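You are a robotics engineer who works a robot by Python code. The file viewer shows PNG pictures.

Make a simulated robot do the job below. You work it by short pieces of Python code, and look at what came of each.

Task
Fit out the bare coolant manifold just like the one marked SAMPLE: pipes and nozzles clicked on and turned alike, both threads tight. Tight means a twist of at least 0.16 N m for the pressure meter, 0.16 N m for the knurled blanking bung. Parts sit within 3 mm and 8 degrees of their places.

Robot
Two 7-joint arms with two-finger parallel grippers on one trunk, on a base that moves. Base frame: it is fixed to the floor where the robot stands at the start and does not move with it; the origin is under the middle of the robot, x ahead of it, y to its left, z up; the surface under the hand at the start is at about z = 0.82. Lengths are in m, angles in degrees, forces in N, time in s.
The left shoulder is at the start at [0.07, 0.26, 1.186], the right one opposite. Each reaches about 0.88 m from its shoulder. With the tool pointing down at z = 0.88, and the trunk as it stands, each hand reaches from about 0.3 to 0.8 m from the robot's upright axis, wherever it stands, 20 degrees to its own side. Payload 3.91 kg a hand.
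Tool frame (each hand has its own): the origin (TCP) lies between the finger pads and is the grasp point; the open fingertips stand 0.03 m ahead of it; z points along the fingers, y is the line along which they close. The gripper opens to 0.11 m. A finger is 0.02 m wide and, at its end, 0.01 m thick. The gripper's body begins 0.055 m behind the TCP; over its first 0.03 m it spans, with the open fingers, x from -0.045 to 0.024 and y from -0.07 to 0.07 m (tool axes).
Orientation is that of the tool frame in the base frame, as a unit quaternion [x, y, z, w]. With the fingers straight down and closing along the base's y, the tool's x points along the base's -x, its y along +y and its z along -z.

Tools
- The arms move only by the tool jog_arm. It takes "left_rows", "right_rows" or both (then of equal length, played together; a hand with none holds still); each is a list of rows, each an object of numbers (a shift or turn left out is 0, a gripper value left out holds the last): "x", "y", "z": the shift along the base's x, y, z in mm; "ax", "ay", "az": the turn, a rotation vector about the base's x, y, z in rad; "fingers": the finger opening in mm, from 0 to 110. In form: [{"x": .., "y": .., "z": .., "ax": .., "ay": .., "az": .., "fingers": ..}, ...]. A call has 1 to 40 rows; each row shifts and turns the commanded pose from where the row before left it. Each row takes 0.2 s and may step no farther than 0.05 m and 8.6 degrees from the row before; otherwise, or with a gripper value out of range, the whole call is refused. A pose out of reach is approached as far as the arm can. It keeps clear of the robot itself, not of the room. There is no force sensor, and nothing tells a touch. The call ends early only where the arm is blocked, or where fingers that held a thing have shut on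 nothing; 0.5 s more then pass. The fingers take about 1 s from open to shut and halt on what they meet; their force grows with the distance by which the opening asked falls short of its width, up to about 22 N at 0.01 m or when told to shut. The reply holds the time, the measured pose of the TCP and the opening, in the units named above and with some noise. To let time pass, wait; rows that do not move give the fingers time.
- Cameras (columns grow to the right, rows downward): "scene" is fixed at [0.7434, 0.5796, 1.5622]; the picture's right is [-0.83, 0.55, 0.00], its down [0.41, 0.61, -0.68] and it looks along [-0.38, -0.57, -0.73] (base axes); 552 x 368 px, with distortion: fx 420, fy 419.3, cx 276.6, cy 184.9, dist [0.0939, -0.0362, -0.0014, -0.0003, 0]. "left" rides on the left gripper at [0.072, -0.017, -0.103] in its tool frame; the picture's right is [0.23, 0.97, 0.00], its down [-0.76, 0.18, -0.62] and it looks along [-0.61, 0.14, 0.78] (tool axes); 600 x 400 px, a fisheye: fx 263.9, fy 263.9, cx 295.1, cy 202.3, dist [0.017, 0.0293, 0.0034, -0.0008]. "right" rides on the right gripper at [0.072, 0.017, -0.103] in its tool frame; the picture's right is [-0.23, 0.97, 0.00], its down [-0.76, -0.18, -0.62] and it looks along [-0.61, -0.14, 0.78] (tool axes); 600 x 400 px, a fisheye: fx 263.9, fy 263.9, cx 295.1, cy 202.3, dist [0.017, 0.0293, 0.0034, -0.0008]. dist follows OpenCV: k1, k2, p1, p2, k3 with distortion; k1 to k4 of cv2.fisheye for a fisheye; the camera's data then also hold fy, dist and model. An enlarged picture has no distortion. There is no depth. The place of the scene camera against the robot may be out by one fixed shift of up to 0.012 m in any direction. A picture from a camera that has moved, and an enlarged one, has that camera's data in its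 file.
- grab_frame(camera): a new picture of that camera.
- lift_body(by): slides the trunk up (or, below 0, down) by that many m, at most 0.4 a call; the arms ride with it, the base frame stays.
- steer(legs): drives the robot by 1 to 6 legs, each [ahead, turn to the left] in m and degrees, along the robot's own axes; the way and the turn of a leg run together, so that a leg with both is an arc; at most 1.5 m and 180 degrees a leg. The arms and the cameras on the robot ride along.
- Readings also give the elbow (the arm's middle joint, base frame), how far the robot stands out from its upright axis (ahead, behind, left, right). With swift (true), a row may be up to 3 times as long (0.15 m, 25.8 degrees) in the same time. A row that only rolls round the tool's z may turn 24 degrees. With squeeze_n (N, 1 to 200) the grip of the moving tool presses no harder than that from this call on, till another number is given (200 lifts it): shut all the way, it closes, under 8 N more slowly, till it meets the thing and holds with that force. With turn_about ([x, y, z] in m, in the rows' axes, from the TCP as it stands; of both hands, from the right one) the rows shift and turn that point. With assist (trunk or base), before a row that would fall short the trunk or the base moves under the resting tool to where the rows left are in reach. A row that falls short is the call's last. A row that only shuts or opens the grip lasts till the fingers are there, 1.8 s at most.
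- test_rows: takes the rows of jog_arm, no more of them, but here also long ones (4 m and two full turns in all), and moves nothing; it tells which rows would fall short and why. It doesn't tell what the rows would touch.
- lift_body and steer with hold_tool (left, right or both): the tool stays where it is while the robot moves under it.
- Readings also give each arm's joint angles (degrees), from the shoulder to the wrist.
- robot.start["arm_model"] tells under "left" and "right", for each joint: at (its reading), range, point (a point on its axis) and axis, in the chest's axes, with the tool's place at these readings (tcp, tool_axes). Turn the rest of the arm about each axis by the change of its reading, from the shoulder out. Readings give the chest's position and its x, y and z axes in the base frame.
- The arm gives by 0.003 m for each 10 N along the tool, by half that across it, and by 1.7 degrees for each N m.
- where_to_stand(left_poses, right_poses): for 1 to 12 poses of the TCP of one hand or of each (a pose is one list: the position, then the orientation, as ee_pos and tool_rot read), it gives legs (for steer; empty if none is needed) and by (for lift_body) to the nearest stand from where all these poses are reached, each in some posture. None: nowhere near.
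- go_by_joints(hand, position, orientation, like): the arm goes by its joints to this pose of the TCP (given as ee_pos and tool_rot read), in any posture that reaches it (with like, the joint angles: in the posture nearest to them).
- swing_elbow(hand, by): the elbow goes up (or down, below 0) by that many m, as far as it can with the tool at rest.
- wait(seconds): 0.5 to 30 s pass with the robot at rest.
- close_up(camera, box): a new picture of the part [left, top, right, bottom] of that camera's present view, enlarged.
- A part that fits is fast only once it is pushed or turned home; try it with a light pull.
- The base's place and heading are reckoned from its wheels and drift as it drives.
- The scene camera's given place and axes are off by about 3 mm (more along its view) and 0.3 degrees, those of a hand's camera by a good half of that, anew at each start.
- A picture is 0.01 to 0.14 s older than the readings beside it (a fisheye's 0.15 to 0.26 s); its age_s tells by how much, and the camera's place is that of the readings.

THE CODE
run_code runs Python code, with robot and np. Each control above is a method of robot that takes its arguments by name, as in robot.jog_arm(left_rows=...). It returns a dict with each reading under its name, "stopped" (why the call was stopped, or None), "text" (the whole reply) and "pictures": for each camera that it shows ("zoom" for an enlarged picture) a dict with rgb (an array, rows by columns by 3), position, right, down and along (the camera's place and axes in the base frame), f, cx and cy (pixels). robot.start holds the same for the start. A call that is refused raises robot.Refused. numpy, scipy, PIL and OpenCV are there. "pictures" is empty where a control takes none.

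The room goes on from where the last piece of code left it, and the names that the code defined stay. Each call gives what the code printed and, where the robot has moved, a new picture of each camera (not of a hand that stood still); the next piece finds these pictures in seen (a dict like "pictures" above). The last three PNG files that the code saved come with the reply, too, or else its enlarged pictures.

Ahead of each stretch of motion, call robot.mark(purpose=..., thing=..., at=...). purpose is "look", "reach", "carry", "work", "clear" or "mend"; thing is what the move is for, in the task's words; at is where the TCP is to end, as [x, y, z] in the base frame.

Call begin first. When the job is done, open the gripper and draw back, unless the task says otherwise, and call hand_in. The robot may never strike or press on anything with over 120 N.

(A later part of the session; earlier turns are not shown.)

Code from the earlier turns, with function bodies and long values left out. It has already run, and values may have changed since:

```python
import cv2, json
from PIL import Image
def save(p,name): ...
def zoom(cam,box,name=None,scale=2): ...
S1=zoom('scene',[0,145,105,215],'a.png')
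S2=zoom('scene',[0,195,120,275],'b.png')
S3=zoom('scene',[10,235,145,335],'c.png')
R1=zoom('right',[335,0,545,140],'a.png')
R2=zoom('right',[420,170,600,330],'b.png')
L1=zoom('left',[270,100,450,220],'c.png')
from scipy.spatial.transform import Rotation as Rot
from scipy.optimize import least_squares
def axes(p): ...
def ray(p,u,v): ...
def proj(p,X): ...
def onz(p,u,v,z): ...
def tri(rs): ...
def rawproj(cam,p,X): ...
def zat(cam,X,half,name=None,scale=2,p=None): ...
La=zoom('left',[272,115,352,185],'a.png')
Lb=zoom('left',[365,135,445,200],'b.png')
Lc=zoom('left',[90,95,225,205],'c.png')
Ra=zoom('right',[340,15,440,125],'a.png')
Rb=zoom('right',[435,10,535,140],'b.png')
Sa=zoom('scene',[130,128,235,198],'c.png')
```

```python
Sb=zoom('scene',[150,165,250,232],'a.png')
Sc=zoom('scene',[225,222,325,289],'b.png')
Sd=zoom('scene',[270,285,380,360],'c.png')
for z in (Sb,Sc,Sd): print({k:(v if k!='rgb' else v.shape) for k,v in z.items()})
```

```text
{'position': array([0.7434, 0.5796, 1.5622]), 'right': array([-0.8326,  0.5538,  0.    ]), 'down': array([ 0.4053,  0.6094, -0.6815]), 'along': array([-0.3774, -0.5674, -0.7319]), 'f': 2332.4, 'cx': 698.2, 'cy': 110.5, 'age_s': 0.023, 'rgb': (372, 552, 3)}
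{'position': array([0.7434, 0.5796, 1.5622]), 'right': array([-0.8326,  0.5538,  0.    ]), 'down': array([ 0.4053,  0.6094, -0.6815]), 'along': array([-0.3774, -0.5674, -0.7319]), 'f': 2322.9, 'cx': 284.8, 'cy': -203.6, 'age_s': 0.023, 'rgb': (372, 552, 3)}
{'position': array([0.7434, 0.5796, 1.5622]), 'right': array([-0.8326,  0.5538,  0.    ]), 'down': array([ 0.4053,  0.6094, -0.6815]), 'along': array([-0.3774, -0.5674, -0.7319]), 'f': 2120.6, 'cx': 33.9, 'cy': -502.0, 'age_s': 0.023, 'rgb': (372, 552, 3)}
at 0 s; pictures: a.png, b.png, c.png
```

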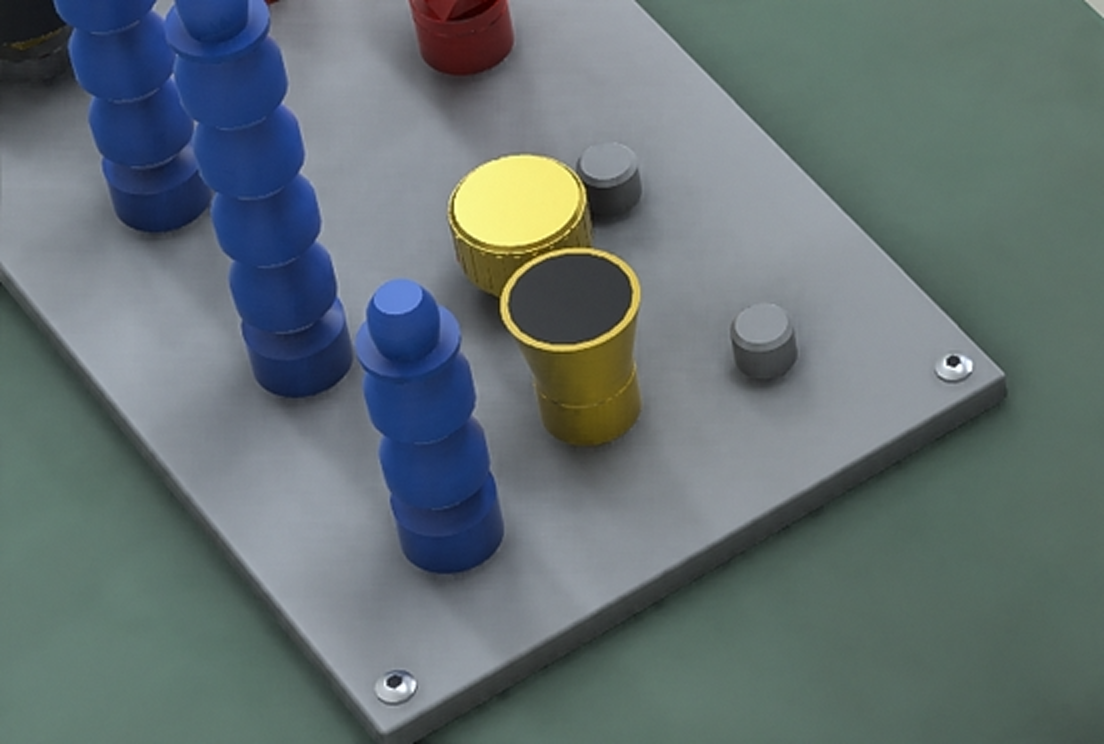

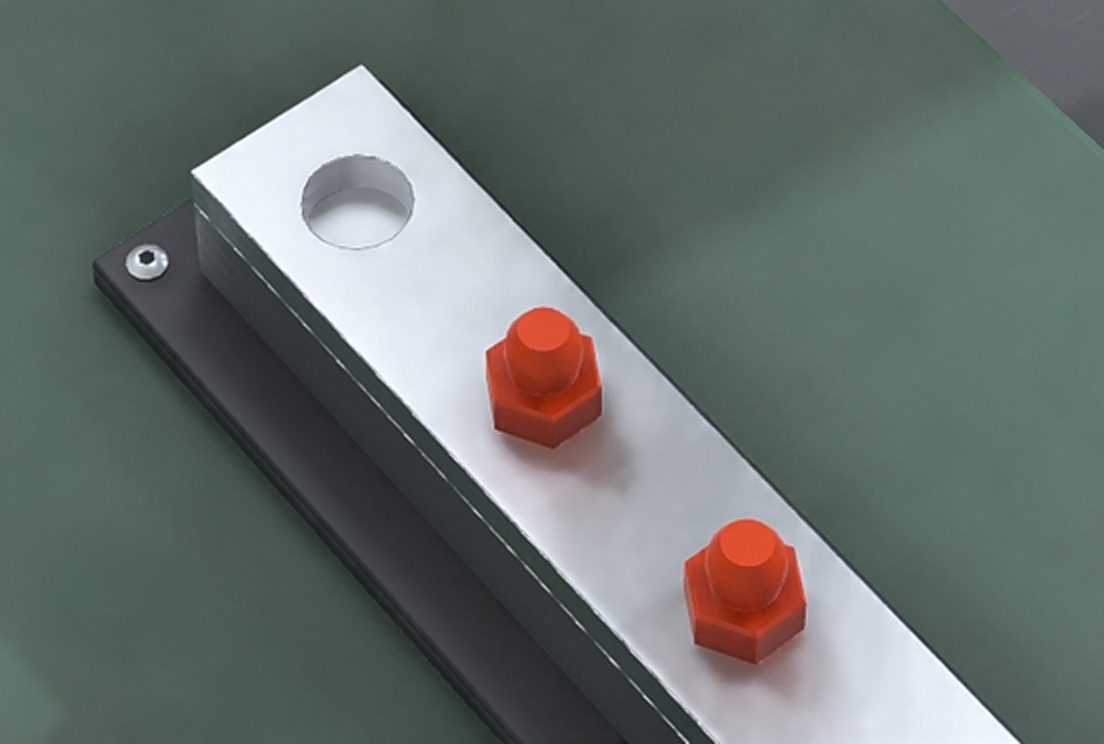

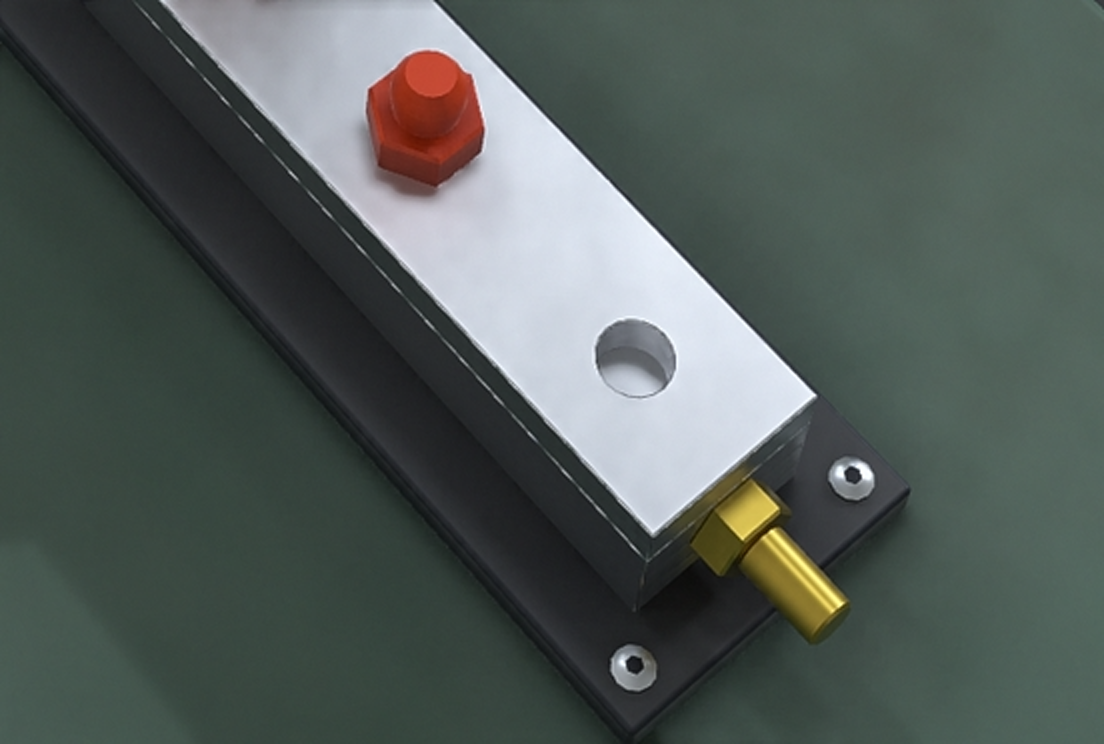

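```python
st=robot.start
def tag(p,cam,r=None):
    p['cam']=cam
    return p
for p in (La,Lb,Lc,L1): tag(p,'left')
for p in (Ra,Rb,R1,R2): tag(p,'right')
for p in (Sa,Sb,Sc,Sd,S1,S2,S3): tag(p,'scene')
OBS=[]
def add(p,d,s=2,sig=1.0):
    for k,(u,v) in d.items(): OBS.append((p,k,(u+.5)/s-.5,(v+.5)/s-.5,sig))
add(La,dict(M1=(139,310),M2=(92,737),cA=(189,494),cB=(149,818),hB=(393,686),n3=(904,852)))
add(Lb,dict(M3=(999,438),cC=(1021,583),cD=(880,829),hG=(777,689),n2=(30,679)))
add(Lc,dict(T1=(85,284),T2=(1109,423),T3=(1138,875),cone=(241,597),gauge=(278,769),f1=(325,494),f2=(517,519),f3=(516,542),f4=(334,520),pS=(958,921),peg1=(749,500)))
add(Ra,dict(T1=(182,284),T4=(312,1158),cone=(579,648),gauge=(514,1019),f1=(795,320),f2=(1137,194),f3=(1132,250),f4=(796,377)))
add(Rb,dict(T2=(873,3),T3=(632,816),peg1=(331,408),peg2=(683,275),bung=(387,545),flare=(657,529),pS=(828,767),pM=(636,932),pL=(406,1127)))
add(R1,dict(M1=(1017,497),M2=(916,696),cA=(1160,482),cB=(1062,649)))
add(Sa,dict(T1=(570,180),T4=(66,419),cone=(420,237),gauge=(200,313),pL=(220,64),pM=(403,369),pS=(586,677),peg1=(788,547),peg2=(937,704),bung=(703,583),flare=(752,678),f4=(571,260),f1=(594,250),f2=(684,345),f3=(660,356)))
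add(Sb,dict(T2=(953,361),T3=(394,681),pS=(399,297),peg1=(607,161),peg2=(763,324),bung=(518,200),flare=(571,298)))
add(Sc,dict(M2=(146,257),cA=(361,65),cB=(192,172),hB=(357,201),n3=(543,329),n2=(746,543)))
add(Sd,dict(n1=(432,73),hG=(635,358),cC=(816,397),cD=(653,535),M3=(853,474),M4=(634,664)))
CAL={c:np.zeros(6) for c in ('left','right','scene')}
def cpose(p,cal=None):
    c=(cal or CAL)[p['cam']];A=axes(p)
    return np.array(p['position'])+A@c[:3],A@Rot.from_rotvec(c[3:]).as_matrix()
def cproj(p,X,cal=None):
    o,A=cpose(p,cal);c=(np.array(X,float)-o)@A
    return np.stack([p['cx']+p['f']*c[...,0]/c[...,2],p['cy']+p['f']*c[...,1]/c[...,2]],-1)
def cray(p,u,v,s=1):
    u=(u+.5)/s-.5;v=(v+.5)/s-.5
    o,A=cpose(p);d=A@np.array([(u-p['cx'])/p['f'],(v-p['cy'])/p['f'],1.0]);return o,d/np.linalg.norm(d)
def conz(p,u,v,z,s=2):
    o,d=cray(p,u,v,s);return o+d*(z-o[2])/d[2]
def BA():
    names=sorted({o[1] for o in OBS})
    names=[n for n in names if len({tuple(np.round(o[0]['position'],2)) for o in OBS if o[1]==n})>1]
    X0=[tri([cray(o[0],o[2],o[3]) for o in OBS if o[1]==n])[0] for n in names]
    def un(x): return dict(left=x[0:6],right=x[6:12],scene=x[12:18]),dict(zip(names,x[18:].reshape(-1,3)))
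    def res(x):
        cal,P=un(x);r=[]
        for p,k,u,v,sg in OBS:
            if k in P: r+=list((cproj(p,P[k],cal)-[u,v])/sg)
        for c in('left','right'): r+=list(cal[c]/np.r_[[.0015]*3,[.0025]*3])
        r+=list(cal['scene']/np.r_[[.007]*3,[.004]*3])
        for g in (['T1','T2','T3','T4'],['M1','M2','M3'],['cA','cB','cC','cD','hB','hG'],['n2','n3']):
            zs=np.array([P[k][2] for k in g]);r+=list((zs-zs.mean())/0.0002)
        return np.array(r)
    s=least_squares(res,np.r_[CAL['left'],CAL['right'],CAL['scene'],np.ravel(X0)],x_scale=1e-3)
    cal,P=un(s.x);CAL.update(cal);print('rms',np.sqrt(np.mean(s.fun**2)),np.abs(s.fun).max());return P
P=BA()
print(CAL)
for k,v in P.items(): print(k,v)
print('n1',conz(Sd,432,73,P['n2'][2]))
```

```text
rms 0.35458496540952716 1.6078847650348962
{'left': array([ 0.0008, -0.    , -0.0004, -0.0002,  0.002 ,  0.0007]), 'right': array([-0.0002,  0.0005,  0.0007, -0.0007, -0.0009,  0.0008]), 'scene': array([ 0.001 , -0.0048,  0.0073,  0.0027,  0.0026, -0.0018])}
M1 [0.4677 0.1021 0.8335]
M2 [0.5209 0.107  0.8336]
M3 [0.4417 0.3831 0.8336]
T1 [ 0.4789 -0.2415  0.8337]
T2 [ 0.458  -0.0098  0.8337]
T3 [0.5904 0.0023 0.8337]
T4 [ 0.6116 -0.2294  0.8337]
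bung [ 0.5182 -0.083   0.8531]
cA [0.4741 0.11   0.8627]
cB [0.5133 0.1137 0.8628]
cC [0.4497 0.3766 0.8626]
cD [0.4887 0.3801 0.8627]
cone [ 0.5297 -0.1981  0.8732]
f1 [ 0.4986 -0.1726  0.8728]
f2 [ 0.4954 -0.1325  0.8723]
f3 [ 0.5009 -0.1325  0.8731]
f4 [ 0.5046 -0.172   0.8732]
flare [ 0.5254 -0.0414  0.8652]
gauge [ 0.5805 -0.2051  0.8702]
hB [0.4912 0.1363 0.8627]
hG [0.4714 0.3539 0.8627]
n2 [0.4815 0.2451 0.8847]
n3 [0.4866 0.1908 0.8847]
pL [ 0.5751 -0.1454  0.9821]
pM [ 0.5697 -0.086   0.9425]
pS [ 0.5642 -0.0266  0.9027]
peg1 [ 0.4939 -0.0931  0.8421]
peg2 [ 0.4886 -0.0335  0.8418]
n1 [0.4762 0.2996 0.8847]
at 0 s; pictures: none, as the robot has not moved
```

```python
ang=lambda a,b: np.degrees(np.arctan2(b[1]-a[1],b[0]-a[0]))
print('bare heading',ang(P['hB'],P['hG']),ang(P['M1'],P['M3']),'len',np.linalg.norm(P['M1']-P['M3']),np.linalg.norm(P['M1']-P['M2']))
print('tray',ang(P['T1'],P['T2']),'flat in tray',ang(P['f1'],P['f2']),ang(P['f4'],P['f3']))
print('sample foot',conz(S3,464,650,.8336),conz(S3,792,453,.8336),conz(S1,526,536,.8336),ang(conz(S1,526,536,.8336),conz(S3,792,453,.8336)))
for z in (.88,.89,.895,.90,.91):
    a,b,c,d=conz(S3,389,412,z),conz(S3,614,286,z),conz(S1,347,398,z),conz(S1,66,525,z)
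    print(z,a,b,c,d,np.linalg.norm(b-c),np.linalg.norm(a-d),np.linalg.norm(a-b),ang(c,b),ang(d,a))
```

```text
bare heading 95.18908872933467 95.28239573893335 len 0.2821472210680742 0.05345503087605306
tray 95.16006339839208 flat in tray 94.5576433093235 95.37735112720785
sample foot [0.8574 0.0823 0.8336] [0.7739 0.0747 0.8336] [ 0.8029 -0.246   0.8336] 95.1638628227826
0.88 [0.8481 0.0428 0.88  ] [0.7929 0.0379 0.88  ] [ 0.8197 -0.2533  0.88  ] [ 0.8748 -0.2477  0.88  ] 0.292473471392751 0.29167923202415896 0.05543382195728457 95.25577048160274 95.25360654180756
0.89 [0.8465 0.0506 0.89  ] [0.7921 0.0458 0.89  ] [ 0.8185 -0.2412  0.89  ] [ 0.8728 -0.2356  0.89  ] 0.28817333351294644 0.28739077157539883 0.05461879734501555 95.25577048160274 95.25360654180754
0.895 [0.8457 0.0545 0.895 ] [0.7917 0.0497 0.895 ] [ 0.8179 -0.2351  0.895 ] [ 0.8718 -0.2296  0.895 ] 0.2860232645730442 0.28524654135101885 0.054211285038880924 95.25577048160272 95.25360654180756
0.9 [0.8449 0.0584 0.9   ] [0.7913 0.0537 0.9   ] [ 0.8173 -0.229   0.9   ] [ 0.8708 -0.2235  0.9   ] 0.2838731956331418 0.28310231112663864 0.0538037727327465 95.25577048160274 95.25360654180756
0.91 [0.8433 0.0662 0.91  ] [0.7905 0.0615 0.91  ] [ 0.8161 -0.2169  0.91  ] [ 0.8688 -0.2115  0.91  ] 0.27957305775333724 0.2788138506778784 0.05298874812047748 95.25577048160274 95.25360654180756
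at 0 s; pictures: none, as the robot has not moved
```

```python
z=.9036
a,b,c,d=conz(S3,389,412,z),conz(S3,614,286,z),conz(S1,347,398,z),conz(S1,66,525,z)
off=(b+c+d-P['M3']-P['M1']-P['M2'])/3;print('offset',off)
P['n1']=conz(Sd,432,73,P['n2'][2])
def onaxis(p,u,v,xy,s=2):
    X,e=tri([cray(p,u,v,s),(np.array([xy[0],xy[1],0.]),np.array([0,0,1.]))]);return round(X[2],4),round(2*e[0],2)
print('sample flat top',onaxis(S1,92,393,P['n1']+off),'gauge',onaxis(S2,468,505,P['hG']+off))
zt=onaxis(S1,92,393,P['n1']+off)[0]
q=[conz(S1,*uv,zt) for uv in [(30,326),(72,308),(154,461),(112,480),(55,324),(127,464)]]
print('flat ang',ang(q[0],q[3]),ang(q[1],q[2]),ang(q[4],q[5]),np.linalg.norm(q[0]-q[3]))
def circ(im,p,xy,z,r,col=(255,255,0),s=2):
    t=np.linspace(0,2*np.pi,90);X=np.c_[xy[0]+r*np.cos(t),xy[1]+r*np.sin(t),np.full_like(t,z)]
    uv=(cproj(p,X)+.5)*s-.5
    cv2.polylines(im,[np.round(uv*16).astype(np.int32)],False,col,1,cv2.LINE_AA,4)
def big(p,s=2): return cv2.resize(p['rgb'],None,fx=s,fy=s,interpolation=cv2.INTER_CUBIC)
for nm,p,pts in [('gauge',Sa,[(112,325),(128,402),(184,448)]),('bung',Sb,[(448,215),(458,262)]),('flare',Sb,[(501,305),(541,415),(535,378),(641,400)]),('pS',Sb,[(357,340),(367,325),(363,395),(379,462),(391,505),(402,545),(504,525)]),('cone',Sa,[(396,330),(497,360),(489,325)])]:
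    print(nm,[onaxis(p,u,v,P[nm]) for u,v in pts])
P['flat']=(P['f1']+P['f2']+P['f3']+P['f4'])/4
print('flat',P['flat'],[onaxis(Sa,u,v,P['flat']) for u,v in [(607,432),(698,425),(598,385),(690,380)]])
print('nip',[onaxis(Sc,u,v,P['n3']) for u,v in [(505,358),(582,355),(517,330)]])
print('holes',np.linalg.norm(conz(Sc,301,203,.8627)-conz(Sc,414,199,.8627)),np.linalg.norm(conz(Sd,595,356,.8627)-conz(Sd,676,360,.8627)))
print('hex bottom/top',conz(Sc,554,447,.8627),onaxis(Sc,553,419,conz(Sc,554,447,.8627)))
print('hole depth',onaxis(Sc,358,187,conz(Sc,357,154,.8627)),onaxis(Sd,627,347,conz(Sd,632,318,.8627)))
print('tray top',tri([cray(Sb,1004,375,2),cray(Lc,1143,391,2)]))
im=big(S1)
for k,h in (('n1',.04),('n2',.08),('n3',0.)):
    zb=0.8707+ (0.9027-0.832-0.014)+h+off[2]
    circ(im,S1,P[k]+off,zb,.011);circ(im,S1,P[k]+off,zb+.033,.015,(0,255,255))
Image.fromarray(im).save('a.png')
```

```text
offset [ 0.3492 -0.3265  0.0701]
sample flat top (np.float64(1.084), 0.16) gauge (np.float64(0.9651), 0.06)
flat ang 95.51912664497978 95.33713531101955 94.93069955016422 0.03931465233260451
gauge [(np.float64(0.8735), 18.9), (np.float64(0.8503), 20.64), (np.float64(0.832), 11.92)]
bung [(np.float64(0.8527), 14.88), (np.float64(0.8383), 14.86)]
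flare [(np.float64(0.8672), 13.9), (np.float64(0.8323), 10.42), (np.float64(0.8438), 10.14), (np.float64(0.8311), 10.08)]
pS [(np.float64(0.8936), 9.28), (np.float64(0.897), 6.82), (np.float64(0.8781), 10.6), (np.float64(0.8581), 10.64), (np.float64(0.8447), 10.34), (np.float64(0.8321), 10.08), (np.float64(0.831), 10.36)]
cone [(np.float64(0.8471), 10.16), (np.float64(0.8313), 10.56), (np.float64(0.8426), 10.6)]
flat [ 0.4999 -0.1524  0.8729] [(np.float64(0.8349), 10.2), (np.float64(0.8318), 10.38), (np.float64(0.8499), 10.0), (np.float64(0.8463), 10.5)]
nip [(np.float64(0.8761), 6.56), (np.float64(0.877), 6.9), (np.float64(0.8847), 4.42)]
holes 0.020689777450031754 0.013994025843229414
hex bottom/top [0.4902 0.2    0.8627] (np.float64(0.8716), 0.18)
hole depth (np.float64(0.8524), 0.12) (np.float64(0.8516), 0.24)
tray top (array([ 0.4495, -0.003 ,  0.8303]), [0.16, 0.16])
at 0 s; pictures: a.png
```

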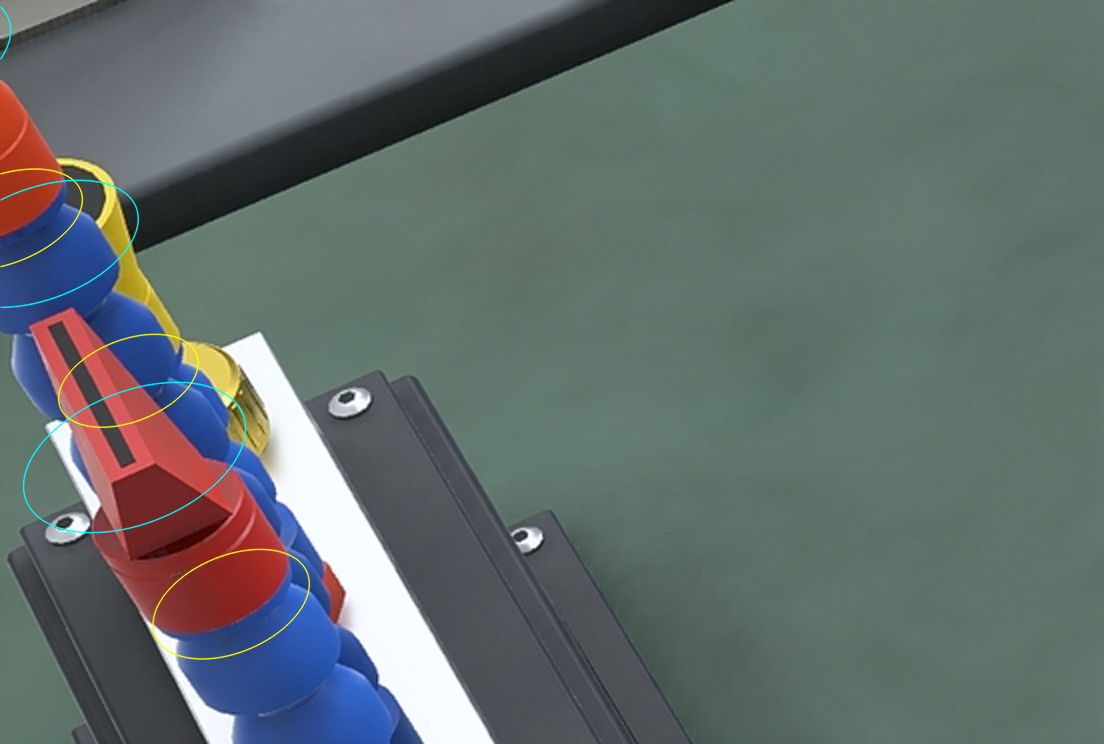

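```python
G1=zoom('scene',[225,0,405,140],'a.png')
G2=zoom('scene',[60,0,185,85],'b.png')
G3=zoom('left',[150,90,450,300],'c.png')
def Rdown(yaw): return Rot.from_euler('z',yaw,degrees=True)*Rot.from_quat([0,1,0,0])
def pose(x,y,z,yaw): return [float(x),float(y),float(z)]+[float(v) for v in Rdown(yaw).as_quat()]
for ps in ([pose(.5805,-.205,.885,95)],[pose(.575,-.145,1.03,0)],[pose(.53,-.198,.865,0)],[pose(.471,.354,.91,0),pose(.471,.354,.91,120),pose(.471,.354,.91,-120),pose(.48,.245,1.09,0)]):
    print(robot.where_to_stand(left_poses=ps)['text'])
print(robot.where_to_stand(right_poses=[pose(.471,.354,.91,0),pose(.5805,-.205,.885,95)])['text'])
```

```text
legs: [[0.0, -63.4], [0.1677, 0.0], [0.0, 63.4]]
by: 0.0
legs: [[0.0, -45.0], [0.1061, 0.0], [0.0, 45.0]]
by: 0.0
legs: [[0.0, -45.0], [0.1061, 0.0], [0.0, 45.0]]
by: -0.1
legs: []
by: 0.0
legs: [[0.0, 45.0], [0.1061, 0.0], [0.0, -15.0]]
by: 0.0
at 0 s; pictures: scene, a.png, b.png, c.png
```

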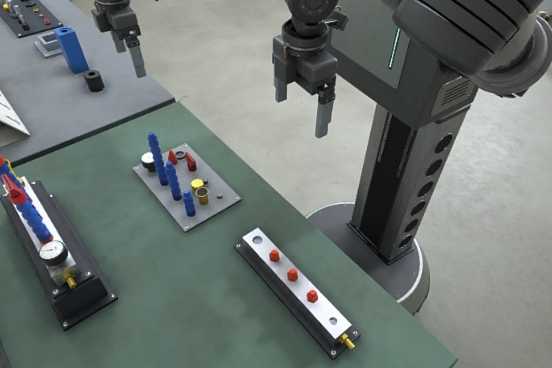

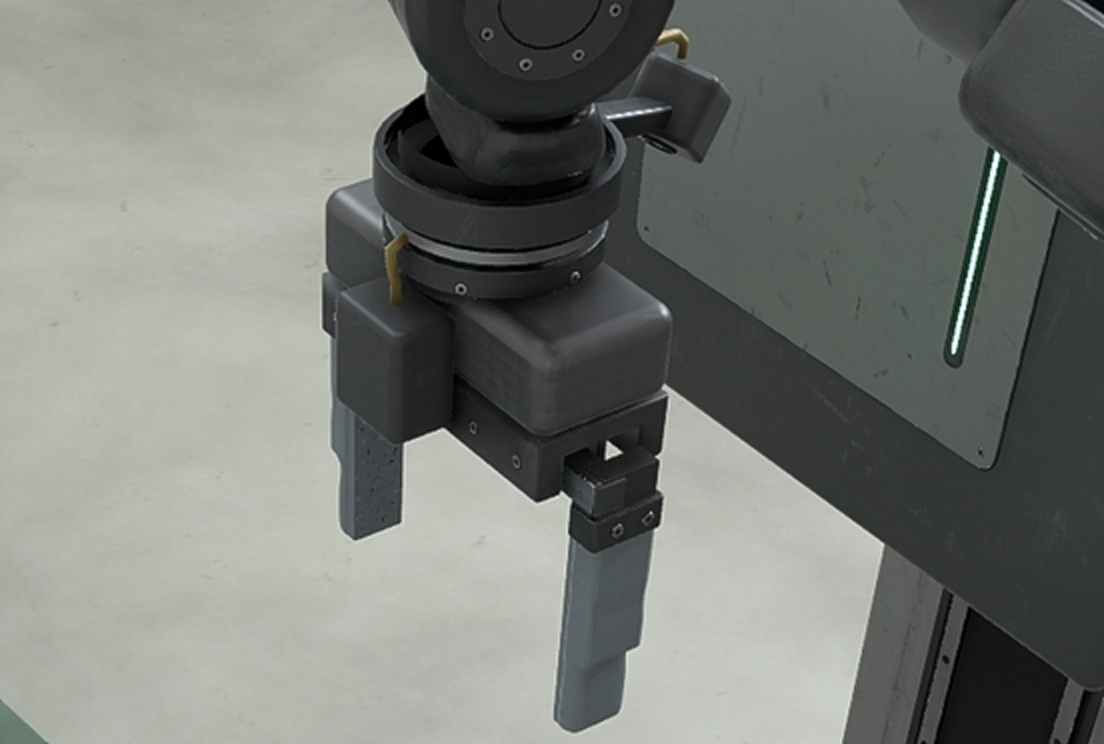

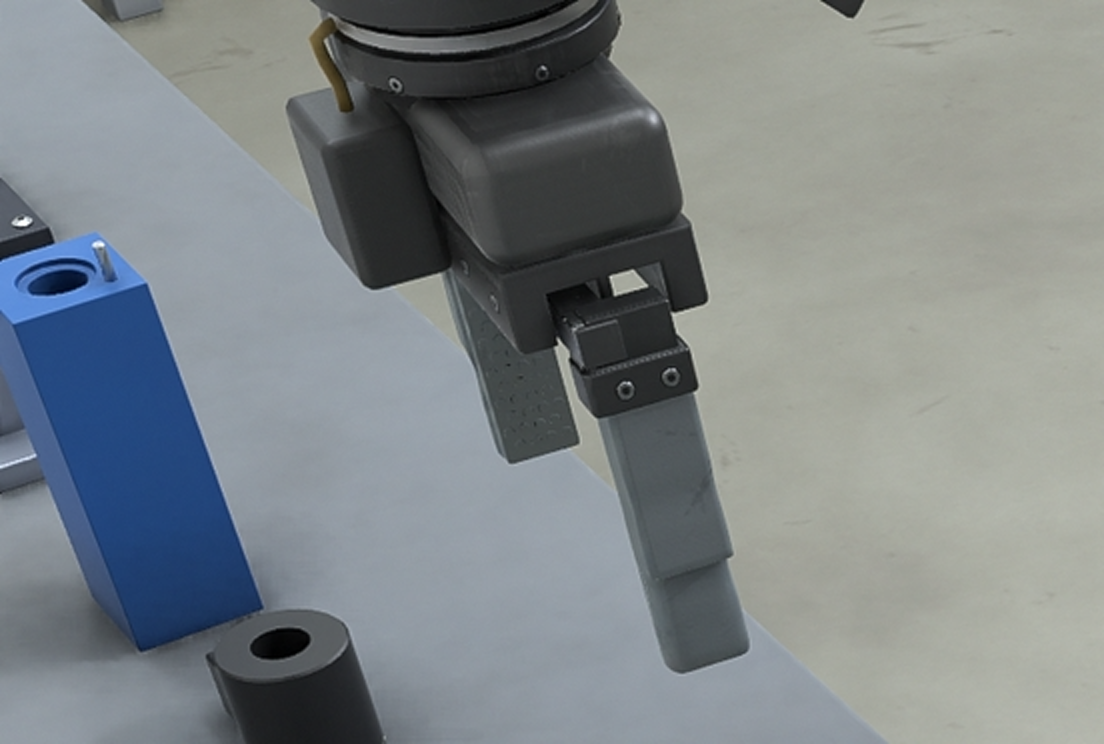

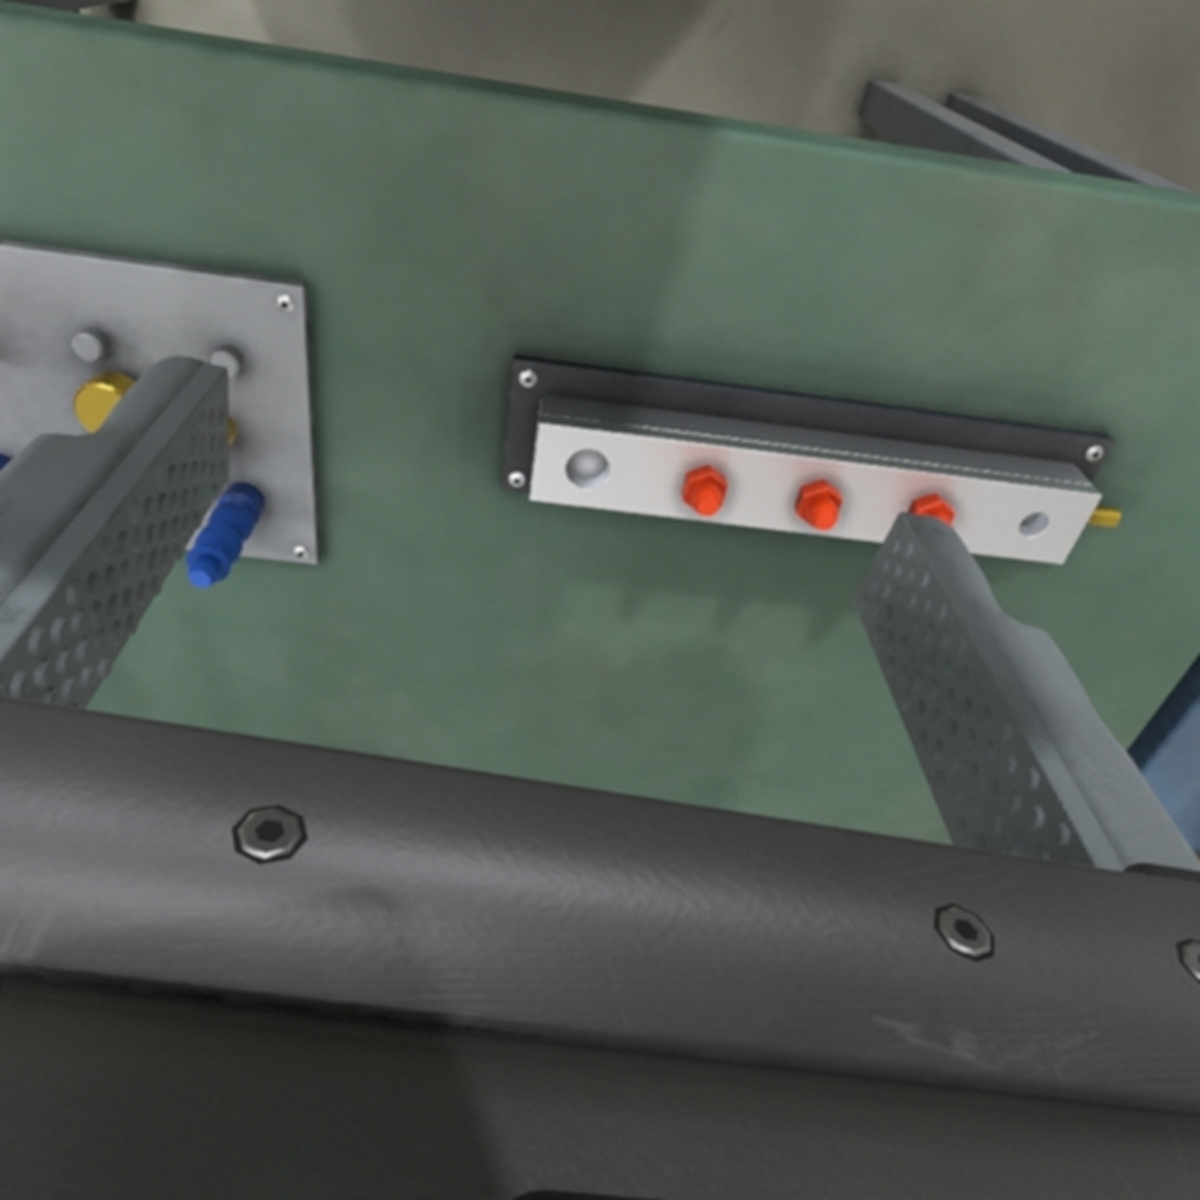

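```python
tag(G1,'scene');tag(G2,'scene');tag(G3,'left')
def boxedges(lo,hi):
    C=np.array([[x,y,z] for x in (lo[0],hi[0]) for y in (lo[1],hi[1]) for z in (lo[2],hi[2])])
    return [(C[i],C[j]) for i in range(8) for j in range(i) if bin(i^j).count('1')==1]
def drawbox(im,p,pos,R,lo,hi,col=(255,255,0),s=2):
    for a,b in boxedges(lo,hi):
        uv=(cproj(p,pos+R.apply([a,b]))+.5)*s-.5
        cv2.polylines(im,[np.round(uv*16).astype(np.int32)],False,col,1,cv2.LINE_AA,4)
pos=np.array(st['left_ee_pos']);R=Rot.from_quat(st['left_tool_rot'])
for p,n in ((G1,'a.png'),(G3,'b.png')):
    im=big(p)
    drawbox(im,p,pos,R,(-.01,.055,-.045),(.01,.065,.03));drawbox(im,p,pos,R,(-.01,-.065,-.045),(.01,-.055,.03))
    drawbox(im,p,pos,R,(-.024,-.057,-.1),(.024,.057,-.055),(0,255,255))
    if p is G1:
        drawbox(im,p,pos,R,(-.045,-.015,-.105),(-.024,.015,-.065),(255,0,255));circ(im,p,pos,pos[2]+.135,.038)
    Image.fromarray(im).save(n)
AM=st['arm_model']
def fk(side,q,full=False):
    m=AM[side];T=np.eye(4);pts=[]
    for i in range(7):
        a=np.array(m['axis'][i]);a/=np.linalg.norm(a);p=np.array(m['point'][i])
        pts.append(T[:3,:3]@p+T[:3,3])
        Rm=Rot.from_rotvec(a*np.radians(q[i]-m['at'][i])).as_matrix()
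        E=np.eye(4);E[:3,:3]=Rm;E[:3,3]=p-Rm@p;T=T@E
    out=T[:3,:3]@m['tcp']+T[:3,3],T[:3,:3]@np.array(m['tool_axes']).T
    return out+(np.array(pts),) if full else out
def ik(side,pos,R,q0=None,chest=(0,0,1.1866),hd=0):
    m=AM[side];lo,hi=np.array(m['range']).T;q0=np.array(m['at'] if q0 is None else q0,float)
    H=Rot.from_euler('z',-hd,degrees=True);pc=H.apply(np.array(pos)-chest);Rc=(H*R).as_matrix()
    def f(q):
        p,Rm=fk(side,q);return np.r_[(p-pc)*1000,Rot.from_matrix(Rm@Rc.T).as_rotvec()*300,(q-q0)*0.005]
    s=least_squares(f,np.clip(q0,lo+.1,hi-.1),bounds=(lo,hi));return s.x,np.linalg.norm(s.fun[:6])
for side in ('left','right'):
  for k,zz in (('gauge',.885),('pL',.97),('pL',1.03),('cone',.865),('flat',.865),('bung',.87),('pM',.93),('pS',.9),('hB',.9),('n2',1.07),('n1',1.03),('hG',.91)):
    q,e=ik(side,[*P[k][:2],zz],Rdown(-60 if side=='left' else 60));print(side,k,zz,q.round(0),round(e,1))
```

```text
left gauge 0.885 [ 119.  -23. -147.   71.    4.   44. -172.] 228.3
left pL 0.97 [ 128.  -23. -147.   72.    8.   53. -172.] 187.7
left pL 1.03 [  95.  -23. -147.    9.   84.  113. -128.] 90.2
left cone 0.865 [ 120.  -23. -147.   80.    3.   37. -172.] 221.1
left flat 0.865 [ 124.  -23. -147.   90.    1.   31. -172.] 205.6
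left bung 0.87 [ 127.  -23. -147.   98.   -6.   23. -172.] 202.3
left pM 0.93 [ 131.  -23. -147.   88.   -2.   36. -172.] 203.2
left pS 0.9 [ 131.  -23. -147.  101.  -11.   20. -172.] 215.1
left hB 0.9 [ 103.   -1. -117.  144.  -84.  -24. -172.] 180.3
left n2 1.07 [ 119.    9. -101.  144.  -84.    6. -172.] 228.3
left n1 1.03 [ 114.    7. -117.  144.  -84.   -9. -172.] 239.7
left hG 0.91 [  98.    6. -147.  144.  -84.  -47. -172.] 217.4
right gauge 0.885 [ 103.   19. -124.   86.  -61.   14.   97.] 0.0
right pL 0.97 [ 111.   14. -119.   87.  -67.   21.  103.] 0.0
right pL 1.03 [ 117.   13. -118.   86.  -71.   27.  101.] 0.0
right cone 0.865 [ 100.   23. -121.   98.  -62.    6.  104.] 0.0
right flat 0.865 [  99.   19. -118.  103.  -64.    3.  113.] 0.0
right bung 0.87 [ 100.    8. -117.   94.  -63.    8.  115.] 0.0
right pM 0.93 [ 106.    6. -119.   83.  -64.   19.  107.] 0.0
right pS 0.9 [ 103.   -3. -121.   76.  -62.   19.  111.] 0.0
right hB 0.9 [ 91. -23. -97.  55. -84.   5. 109.] 1.3
right n2 1.07 [ 119.  -23. -103.   67.  -67.   31.  127.] 76.4
right n1 1.03 [111. -23. -99.  68. -66.  21. 127.] 115.1
right hG 0.91 [ 88. -23. -92.  65. -69.  -2. 117.] 157.3
at 0 s; pictures: a.png, b.png
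```

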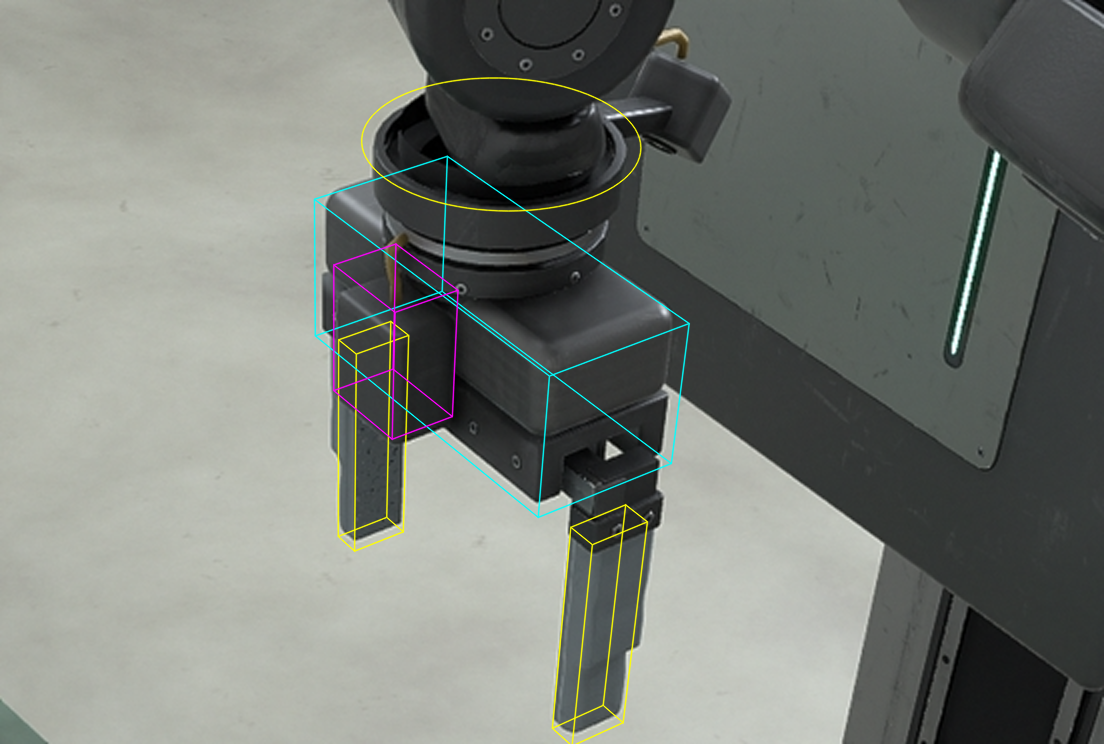

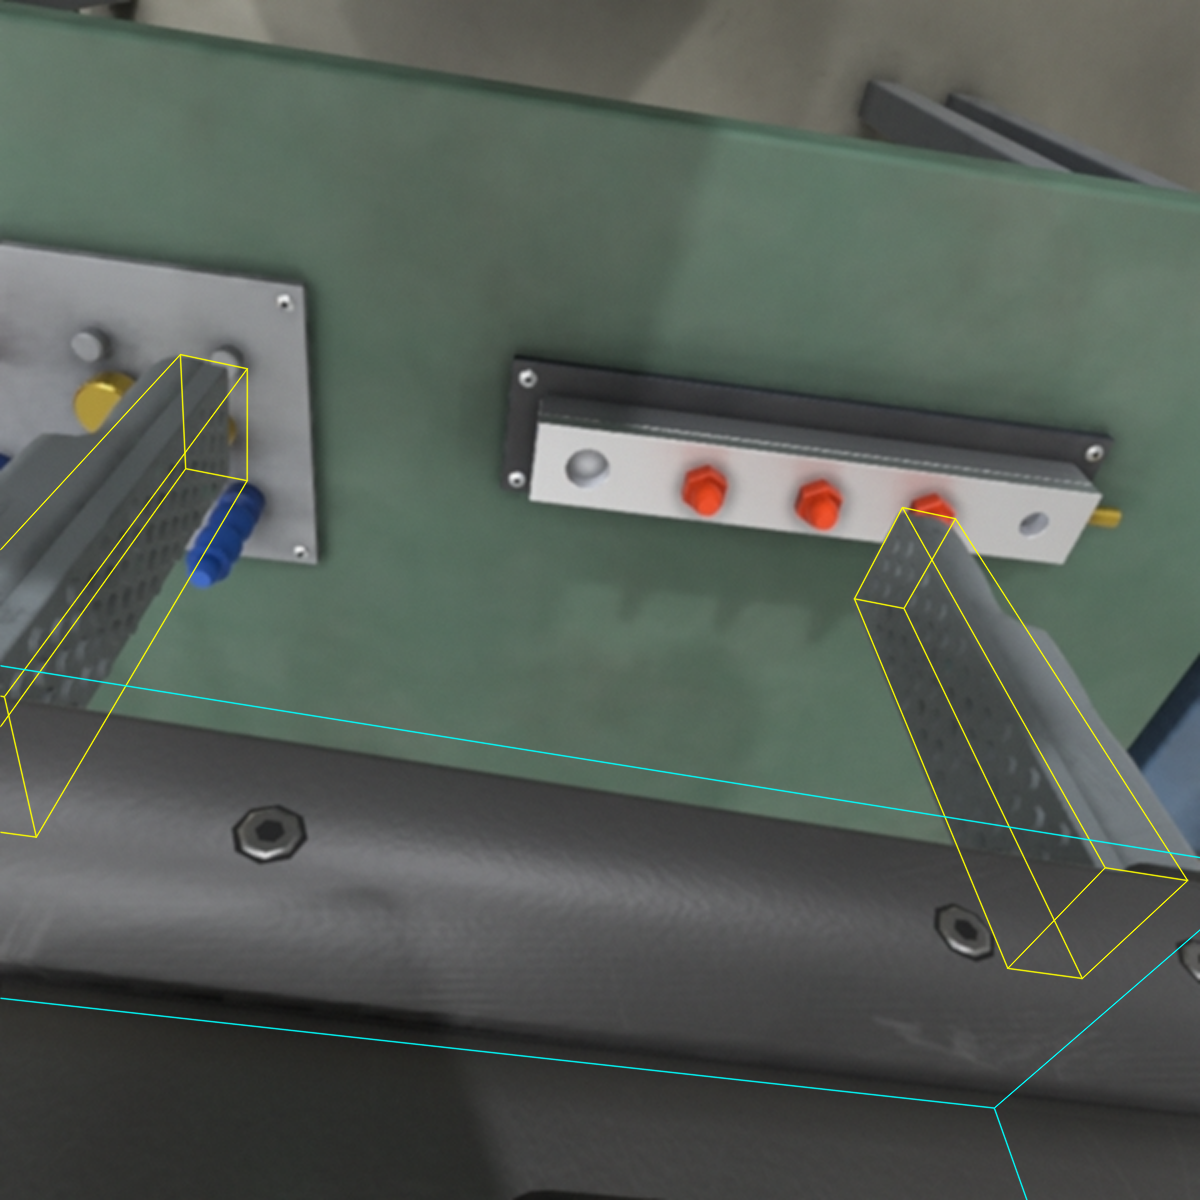

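```python
def gboxes(w):
    h=w/2+.001;B=[]
    for s in (1,-1):
        for (x,t,z0,z1) in ((.01,.010,.003,.03),(.011,.014,-.04,.003),(.015,.015,-.06,-.04)):
            ys=sorted([s*h,s*(h+t)]);B.append(((-x,ys[0],z0),(x,ys[1],z1)))
    B+=[((-.024,-.056,-.1),(.024,.056,-.055)),((-.045,-.017,-.1),(-.024,.017,-.06)),((-.037,-.037,-.2),(.037,.037,-.1)),((.055,-.04,-.135),(.10,.005,-.088)),((.03,-.025,-.135),(.06,.005,-.108))]
    return np.array(B)
def cylpts(xy,r,z0,z1):
    t=np.linspace(0,2*np.pi,24,endpoint=False)
    return np.array([[xy[0]+r*np.cos(a),xy[1]+r*np.sin(a),z] for a in t for z in np.linspace(z0,z1,max(2,int((z1-z0)/.006)))])
OB={k:cylpts(P[k],r,.83,P[k][2]) for k,r in dict(gauge=.0205,bung=.015,flare=.014,cone=.0105,pS=.0107,pM=.0107,pL=.0107,peg1=.007,peg2=.007).items()}
OB['flat']=np.r_[cylpts(P['flat'],.0105,.83,.85),np.linspace(P['f1'],P['f2'],9),np.linspace(P['f4'],P['f3'],9)]
def clear(pos,yaw,w,obs):
    B=gboxes(w);out={}
    for k,X in obs.items():
        Y=Rdown(yaw).inv().apply(X-pos)
        d=np.maximum(np.maximum(B[None,:,0]-Y[:,None],Y[:,None]-B[None,:,1]),0)
        out[k]=np.linalg.norm(d,axis=-1).min()
    k=min(out,key=out.get);return k,int(out[k]*1000)
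left=dict(OB)
for k,zz,w in (('gauge',.883,.058),('bung',.869,.044),('pS',.88,.04),('flare',.863,.044),('pM',.90,.04),('flat',.863,.04),('pL',.94,.04),('cone',.863,.04)):
    left.pop(k);print(k,[(y,)+clear(np.r_[P[k][:2],zz],y,w,left) for y in range(5,360,15)])
for hd,fw in ((-20,0),(-25,0),(-30,0),(-20,.05),(-15,.08)):
  print('heading',hd,fw)
  for k,zz in (('gauge',.885),('gauge',1.03),('cone',.865),('bung',.87),('hB',.9),('n2',1.07),('n1',1.03),('hG',.91)):
    q,e=ik('left',[*P[k][:2],zz],Rdown(95),q0=[105,10,-110,100,-65,15,-50],chest=(fw,0,1.1866),hd=hd);print('  ',k,zz,q.round(0),round(e,1))
```

```text
gauge [(5, 'pL', 0), (20, 'pL', 0), (35, 'pL', 0), (50, 'pL', 0), (65, 'cone', 0), (80, 'cone', 0), (95, 'cone', 0), (110, 'pL', 2), (125, 'pL', 4), (140, 'pL', 0), (155, 'pL', 0), (170, 'pL', 0), (185, 'pL', 0), (200, 'pL', 0), (215, 'pL', 0), (230, 'pL', 0), (245, 'pL', 0), (260, 'pL', 0), (275, 'pL', 0), (290, 'pL', 0), (305, 'pL', 4), (320, 'pL', 0), (335, 'pL', 0), (350, 'pL', 0)]
bung [(5, 'flare', 0), (20, 'flare', 0), (35, 'pM', 4), (50, 'pM', 0), (65, 'pM', 0), (80, 'pM', 0), (95, 'pM', 0), (110, 'pM', 0), (125, 'pM', 0), (140, 'flare', 0), (155, 'flare', 0), (170, 'flare', 0), (185, 'flare', 0), (200, 'flare', 0), (215, 'flare', 4), (230, 'pM', 0), (245, 'pM', 0), (260, 'pM', 0), (275, 'pM', 0), (290, 'pM', 0), (305, 'pM', 0), (320, 'flare', 0), (335, 'flare', 0), (350, 'flare', 0)]
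pS [(5, 'pM', 0), (20, 'pM', 0), (35, 'pM', 0), (50, 'pM', 7), (65, 'flare', 5), (80, 'flare', 0), (95, 'flare', 0), (110, 'flare', 0), (125, 'flare', 0), (140, 'flare', 0), (155, 'pM', 0), (170, 'pM', 0), (185, 'pM', 0), (200, 'pM', 0), (215, 'pM', 0), (230, 'pM', 7), (245, 'pM', 4), (260, 'flare', 0), (275, 'flare', 0), (290, 'flare', 0), (305, 'flare', 0), (320, 'flare', 0), (335, 'pM', 0), (350, 'pM', 0)]
flare [(5, 'pM', 5), (20, 'pM', 0), (35, 'pM', 0), (50, 'pM', 0), (65, 'pM', 0), (80, 'peg2', 0), (95, 'pL', 0), (110, 'peg2', 2), (125, 'pM', 8), (140, 'pM', 8), (155, 'pM', 10), (170, 'pM', 16), (185, 'pM', 5), (200, 'pM', 0), (215, 'pM', 0), (230, 'pM', 0), (245, 'pM', 0), (260, 'peg2', 0), (275, 'peg2', 0), (290, 'peg2', 2), (305, 'pM', 6), (320, 'pM', 6), (335, 'pM', 4), (350, 'pM', 9)]
pM [(5, 'pL', 0), (20, 'pL', 0), (35, 'pL', 0), (50, 'pL', 6), (65, 'pL', 5), (80, 'pL', 5), (95, 'pL', 5), (110, 'pL', 5), (125, 'pL', 15), (140, 'pL', 7), (155, 'pL', 0), (170, 'pL', 0), (185, 'pL', 0), (200, 'pL', 0), (215, 'pL', 0), (230, 'pL', 7), (245, 'pL', 4), (260, 'pL', 1), (275, 'pL', 3), (290, 'pL', 1), (305, 'pL', 3), (320, 'pL', 7), (335, 'pL', 0), (350, 'pL', 0)]
flat [(5, 'cone', 9), (20, 'cone', 7), (35, 'cone', 9), (50, 'cone', 7), (65, 'pL', 6), (80, 'pL', 6), (95, 'pL', 8), (110, 'pL', 6), (125, 'pL', 5), (140, 'pL', 3), (155, 'pL', 0), (170, 'pL', 0), (185, 'pL', 0), (200, 'pL', 3), (215, 'cone', 9), (230, 'cone', 7), (245, 'pL', 6), (260, 'pL', 6), (275, 'pL', 8), (290, 'pL', 6), (305, 'pL', 5), (320, 'pL', 12), (335, 'pL', 17), (350, 'cone', 16)]
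pL [(5, 'cone', 49), (20, 'cone', 54), (35, 'cone', 59), (50, 'cone', 64), (65, 'cone', 59), (80, 'cone', 54), (95, 'cone', 49), (110, 'cone', 46), (125, 'cone', 45), (140, 'cone', 46), (155, 'cone', 45), (170, 'cone', 46), (185, 'cone', 49), (200, 'cone', 54), (215, 'cone', 59), (230, 'cone', 64), (245, 'cone', 59), (260, 'cone', 54), (275, 'cone', 49), (290, 'cone', 46), (305, 'cone', 45), (320, 'cone', 46), (335, 'cone', 45), (350, 'cone', 46)]
cone [(5, 'peg1', 69), (20, 'peg1', 71), (35, 'peg1', 69), (50, 'peg1', 71), (65, 'peg1', 75), (80, 'peg1', 83), (95, 'peg1', 90), (110, 'peg1', 95), (125, 'peg1', 89), (140, 'peg1', 81), (155, 'peg1', 74), (170, 'peg1', 70), (185, 'peg1', 69), (200, 'peg1', 71), (215, 'peg1', 69), (230, 'peg1', 71), (245, 'peg1', 75), (260, 'peg1', 83), (275, 'peg1', 90), (290, 'peg1', 95), (305, 'peg1', 89), (320, 'peg1', 81), (335, 'peg1', 74), (350, 'peg1', 70)]
heading -20 0
   gauge 0.885 [ 101.  -13. -134.   56.  -54.   33.  -79.] 0.0
   gauge 1.03 [ 117.  -13. -134.   59.  -58.   47.  -79.] 0.0
   cone 0.865 [  99.   -9. -124.   69.  -59.   21.  -74.] 0.0
   bung 0.87 [ 101.   10. -119.   96.  -62.    8.  -70.] 0.0
   hB 0.9 [ 107.   44. -121.  128.  -68.   -2.  -75.] 0.0
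   n2 1.07 [ 142.   61. -123.  133.  -84.   26.  -88.] 0.0
   n1 1.03 [ 149.   69. -137.  134.  -84.   19.  -97.] 0.0
   hG 0.91 [ 118.   84. -123.  129.  -84.   -1. -111.] 0.0
heading -25 0
   gauge 0.885 [ 101.   -4. -128.   65.  -58.   26.  -78.] 0.0
   gauge 1.03 [ 116.   -4. -127.   66.  -65.   39.  -80.] 0.0
   cone 0.865 [  99.   -1. -122.   77.  -60.   16.  -70.] 0.0
   bung 0.87 [ 101.   17. -119.  102.  -62.    5.  -66.] 0.0
   hB 0.9 [ 108.   51. -121.  133.  -70.   -3.  -72.] 0.0
   n2 1.07 [ 156.   66. -137.  138.  -84.   27.  -87.] 0.0
   n1 1.03 [ 158.   71. -147.  138.  -84.   19.  -92.] 24.1
   hG 0.91 [ 139.   88. -147.  130.  -84.   -3. -109.] 26.5
heading -30 0
   gauge 0.885 [ 101.    5. -125.   73.  -60.   21.  -75.] 0.0
   gauge 1.03 [ 116.    5. -122.   74.  -69.   33.  -77.] 0.0
   cone 0.865 [  99.    7. -121.   84.  -61.   12.  -67.] 0.0
   bung 0.87 [ 101.   24. -120.  108.  -63.    2.  -63.] 0.0
   hB 0.9 [ 108.   59. -122.  137.  -72.   -5.  -71.] 0.0
   n2 1.07 [ 167.   68. -147.  142.  -84.   28.  -82.] 18.1
   n1 1.03 [ 158.   71. -147.  144.  -84.   19.  -82.] 65.1
   hG 0.91 [  77.  103.  -83.  133.  -84.   -2. -114.] 0.0
heading -20 0.05
   gauge 0.885 [ 101.  -10. -124.   69.  -60.   23.  -74.] 0.0
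   gauge 1.03 [ 117.   -9. -120.   70.  -66.   36.  -75.] 0.0
   cone 0.865 [  99.   -8. -119.   80.  -61.   14.  -66.] 0.0
   bung 0.87 [ 100.    9. -117.  105.  -63.    3.  -60.] 0.0
   hB 0.9 [ 106.   42. -120.  138.  -69.   -6.  -63.] 0.0
   n2 1.07 [ 161.   55. -147.  144.  -67.   26.  -79.] 0.9
   n1 1.03 [ 160.   70. -147.  144.  -81.   21.  -90.] 6.1
   hG 0.91 [ 141.   86. -147.  139.  -84.   -3. -104.] 5.8
heading -15 0.08
   gauge 0.885 [ 102.  -17. -123.   67.  -59.   24.  -73.] 0.0
   gauge 1.03 [ 118.  -15. -118.   69.  -65.   37.  -74.] 0.0
   cone 0.865 [  99.  -15. -118.   78.  -61.   15.  -65.] 0.0
   bung 0.87 [ 100.    2. -115.  105.  -63.    3.  -58.] 0.0
   hB 0.9 [ 105.   34. -118.  140.  -68.   -6.  -59.] 0.0
   n2 1.07 [ 158.   46. -147.  144.  -57.   26.  -78.] 8.1
   n1 1.03 [ 155.   61. -147.  144.  -71.   21.  -88.] 15.1
   hG 0.91 [ 112.   82. -118.  143.  -84.   -3. -100.] 0.0
at 0 s; pictures: none, as the robot has not moved
```

```python
ps=[pose(*P['gauge'][:2],.885,120),pose(*P['gauge'][:2],1.03,120),pose(*P['cone'][:2],.863,95),pose(*P['pL'][:2],1.0,95),pose(*P['bung'][:2],.87,95),pose(*P['hB'][:2],.895,95),pose(*P['n2'][:2],1.09,95),pose(*P['n1'][:2],1.06,95),pose(*P['n1'][:2],.94,95),pose(*P['hG'][:2],.91,95),pose(*P['hG'][:2],.96,275),pose(*P['n3'][:2],1.02,95)]
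print(robot.where_to_stand(left_poses=ps)['text'])
from scipy.optimize import minimize
def margin(pos,chest,hd):
    m=AM['left'];lo,hi=np.array(m['range']).T
    H=Rot.from_euler('z',-hd,degrees=True);pc=H.apply(np.array(pos)-chest);Rc=(H*Rdown(150)).as_matrix()
    def f(q):
        p,Rm=fk('left',q);mg=np.minimum(q-lo,hi-q)
        return np.r_[(p-pc)*1000,Rot.from_matrix(Rm@Rc.T).as_rotvec()*300,np.exp(-mg/10)*.5]
    s=least_squares(f,[105,30,-110,100,-65,15,-20],max_nfev=40);mg=np.minimum(s.x-lo,hi-s.x);return '%d(j%d)'%(mg.min(),mg.argmin()+1)+('!' if np.linalg.norm(s.fun[:6])>1 else '')
for hd,fw,up in ((-20,0,0),(-20,0,.08),(-25,0,.08),(-25,-.04,.05),(-25,0,.14),(-30,-.05,.08)):
    print(hd,fw,up,[margin(p[:3],(fw,0,1.1866+up),hd) for p in ps])
```

```text
legs: [[0.0, -63.4], [0.1677, 0.0], [0.0, 63.4]]
by: 0.0
-20 0 0 ['11(j2)', '10(j2)', '14(j2)', '22(j5)', '24(j5)', '16(j4)', '7(j5)', '1(j5)', '7(j5)', '2(j5)', '-3(j5)', '10(j4)']
-20 0 0.08 ['8(j2)', '11(j2)', '13(j2)', '22(j2)', '25(j5)', '22(j5)', '8(j4)', '4(j5)', '14(j5)', '15(j5)', '7(j5)', '11(j4)']
-25 0 0.08 ['18(j2)', '20(j2)', '20(j2)', '23(j5)', '25(j5)', '18(j4)', '4(j4)', '-4(j5)', '10(j5)', '14(j5)', '2(j5)', '6(j4)']
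-25 -0.04 0.05 ['15(j2)', '17(j2)', '20(j2)', '21(j3)', '24(j5)', '20(j5)', '3(j5)', '-3(j5)', '8(j5)', '7(j5)', '-3(j5)', '12(j5)']
-25 0 0.14 ['15(j2)', '20(j2)', '19(j2)', '23(j5)', '25(j5)', '24(j5)', '5(j4)', '1(j5)', '19(j4)', '19(j5)', '19(j5)', '10(j4)']
-30 -0.05 0.08 ['21(j5)', '19(j3)', '23(j5)', '21(j5)', '24(j5)', '20(j5)', '-1(j5)', '-14(j5)', '7(j5)', '14(j5)', '11(j5)', '9(j5)']
at 0 s; pictures: scene
```

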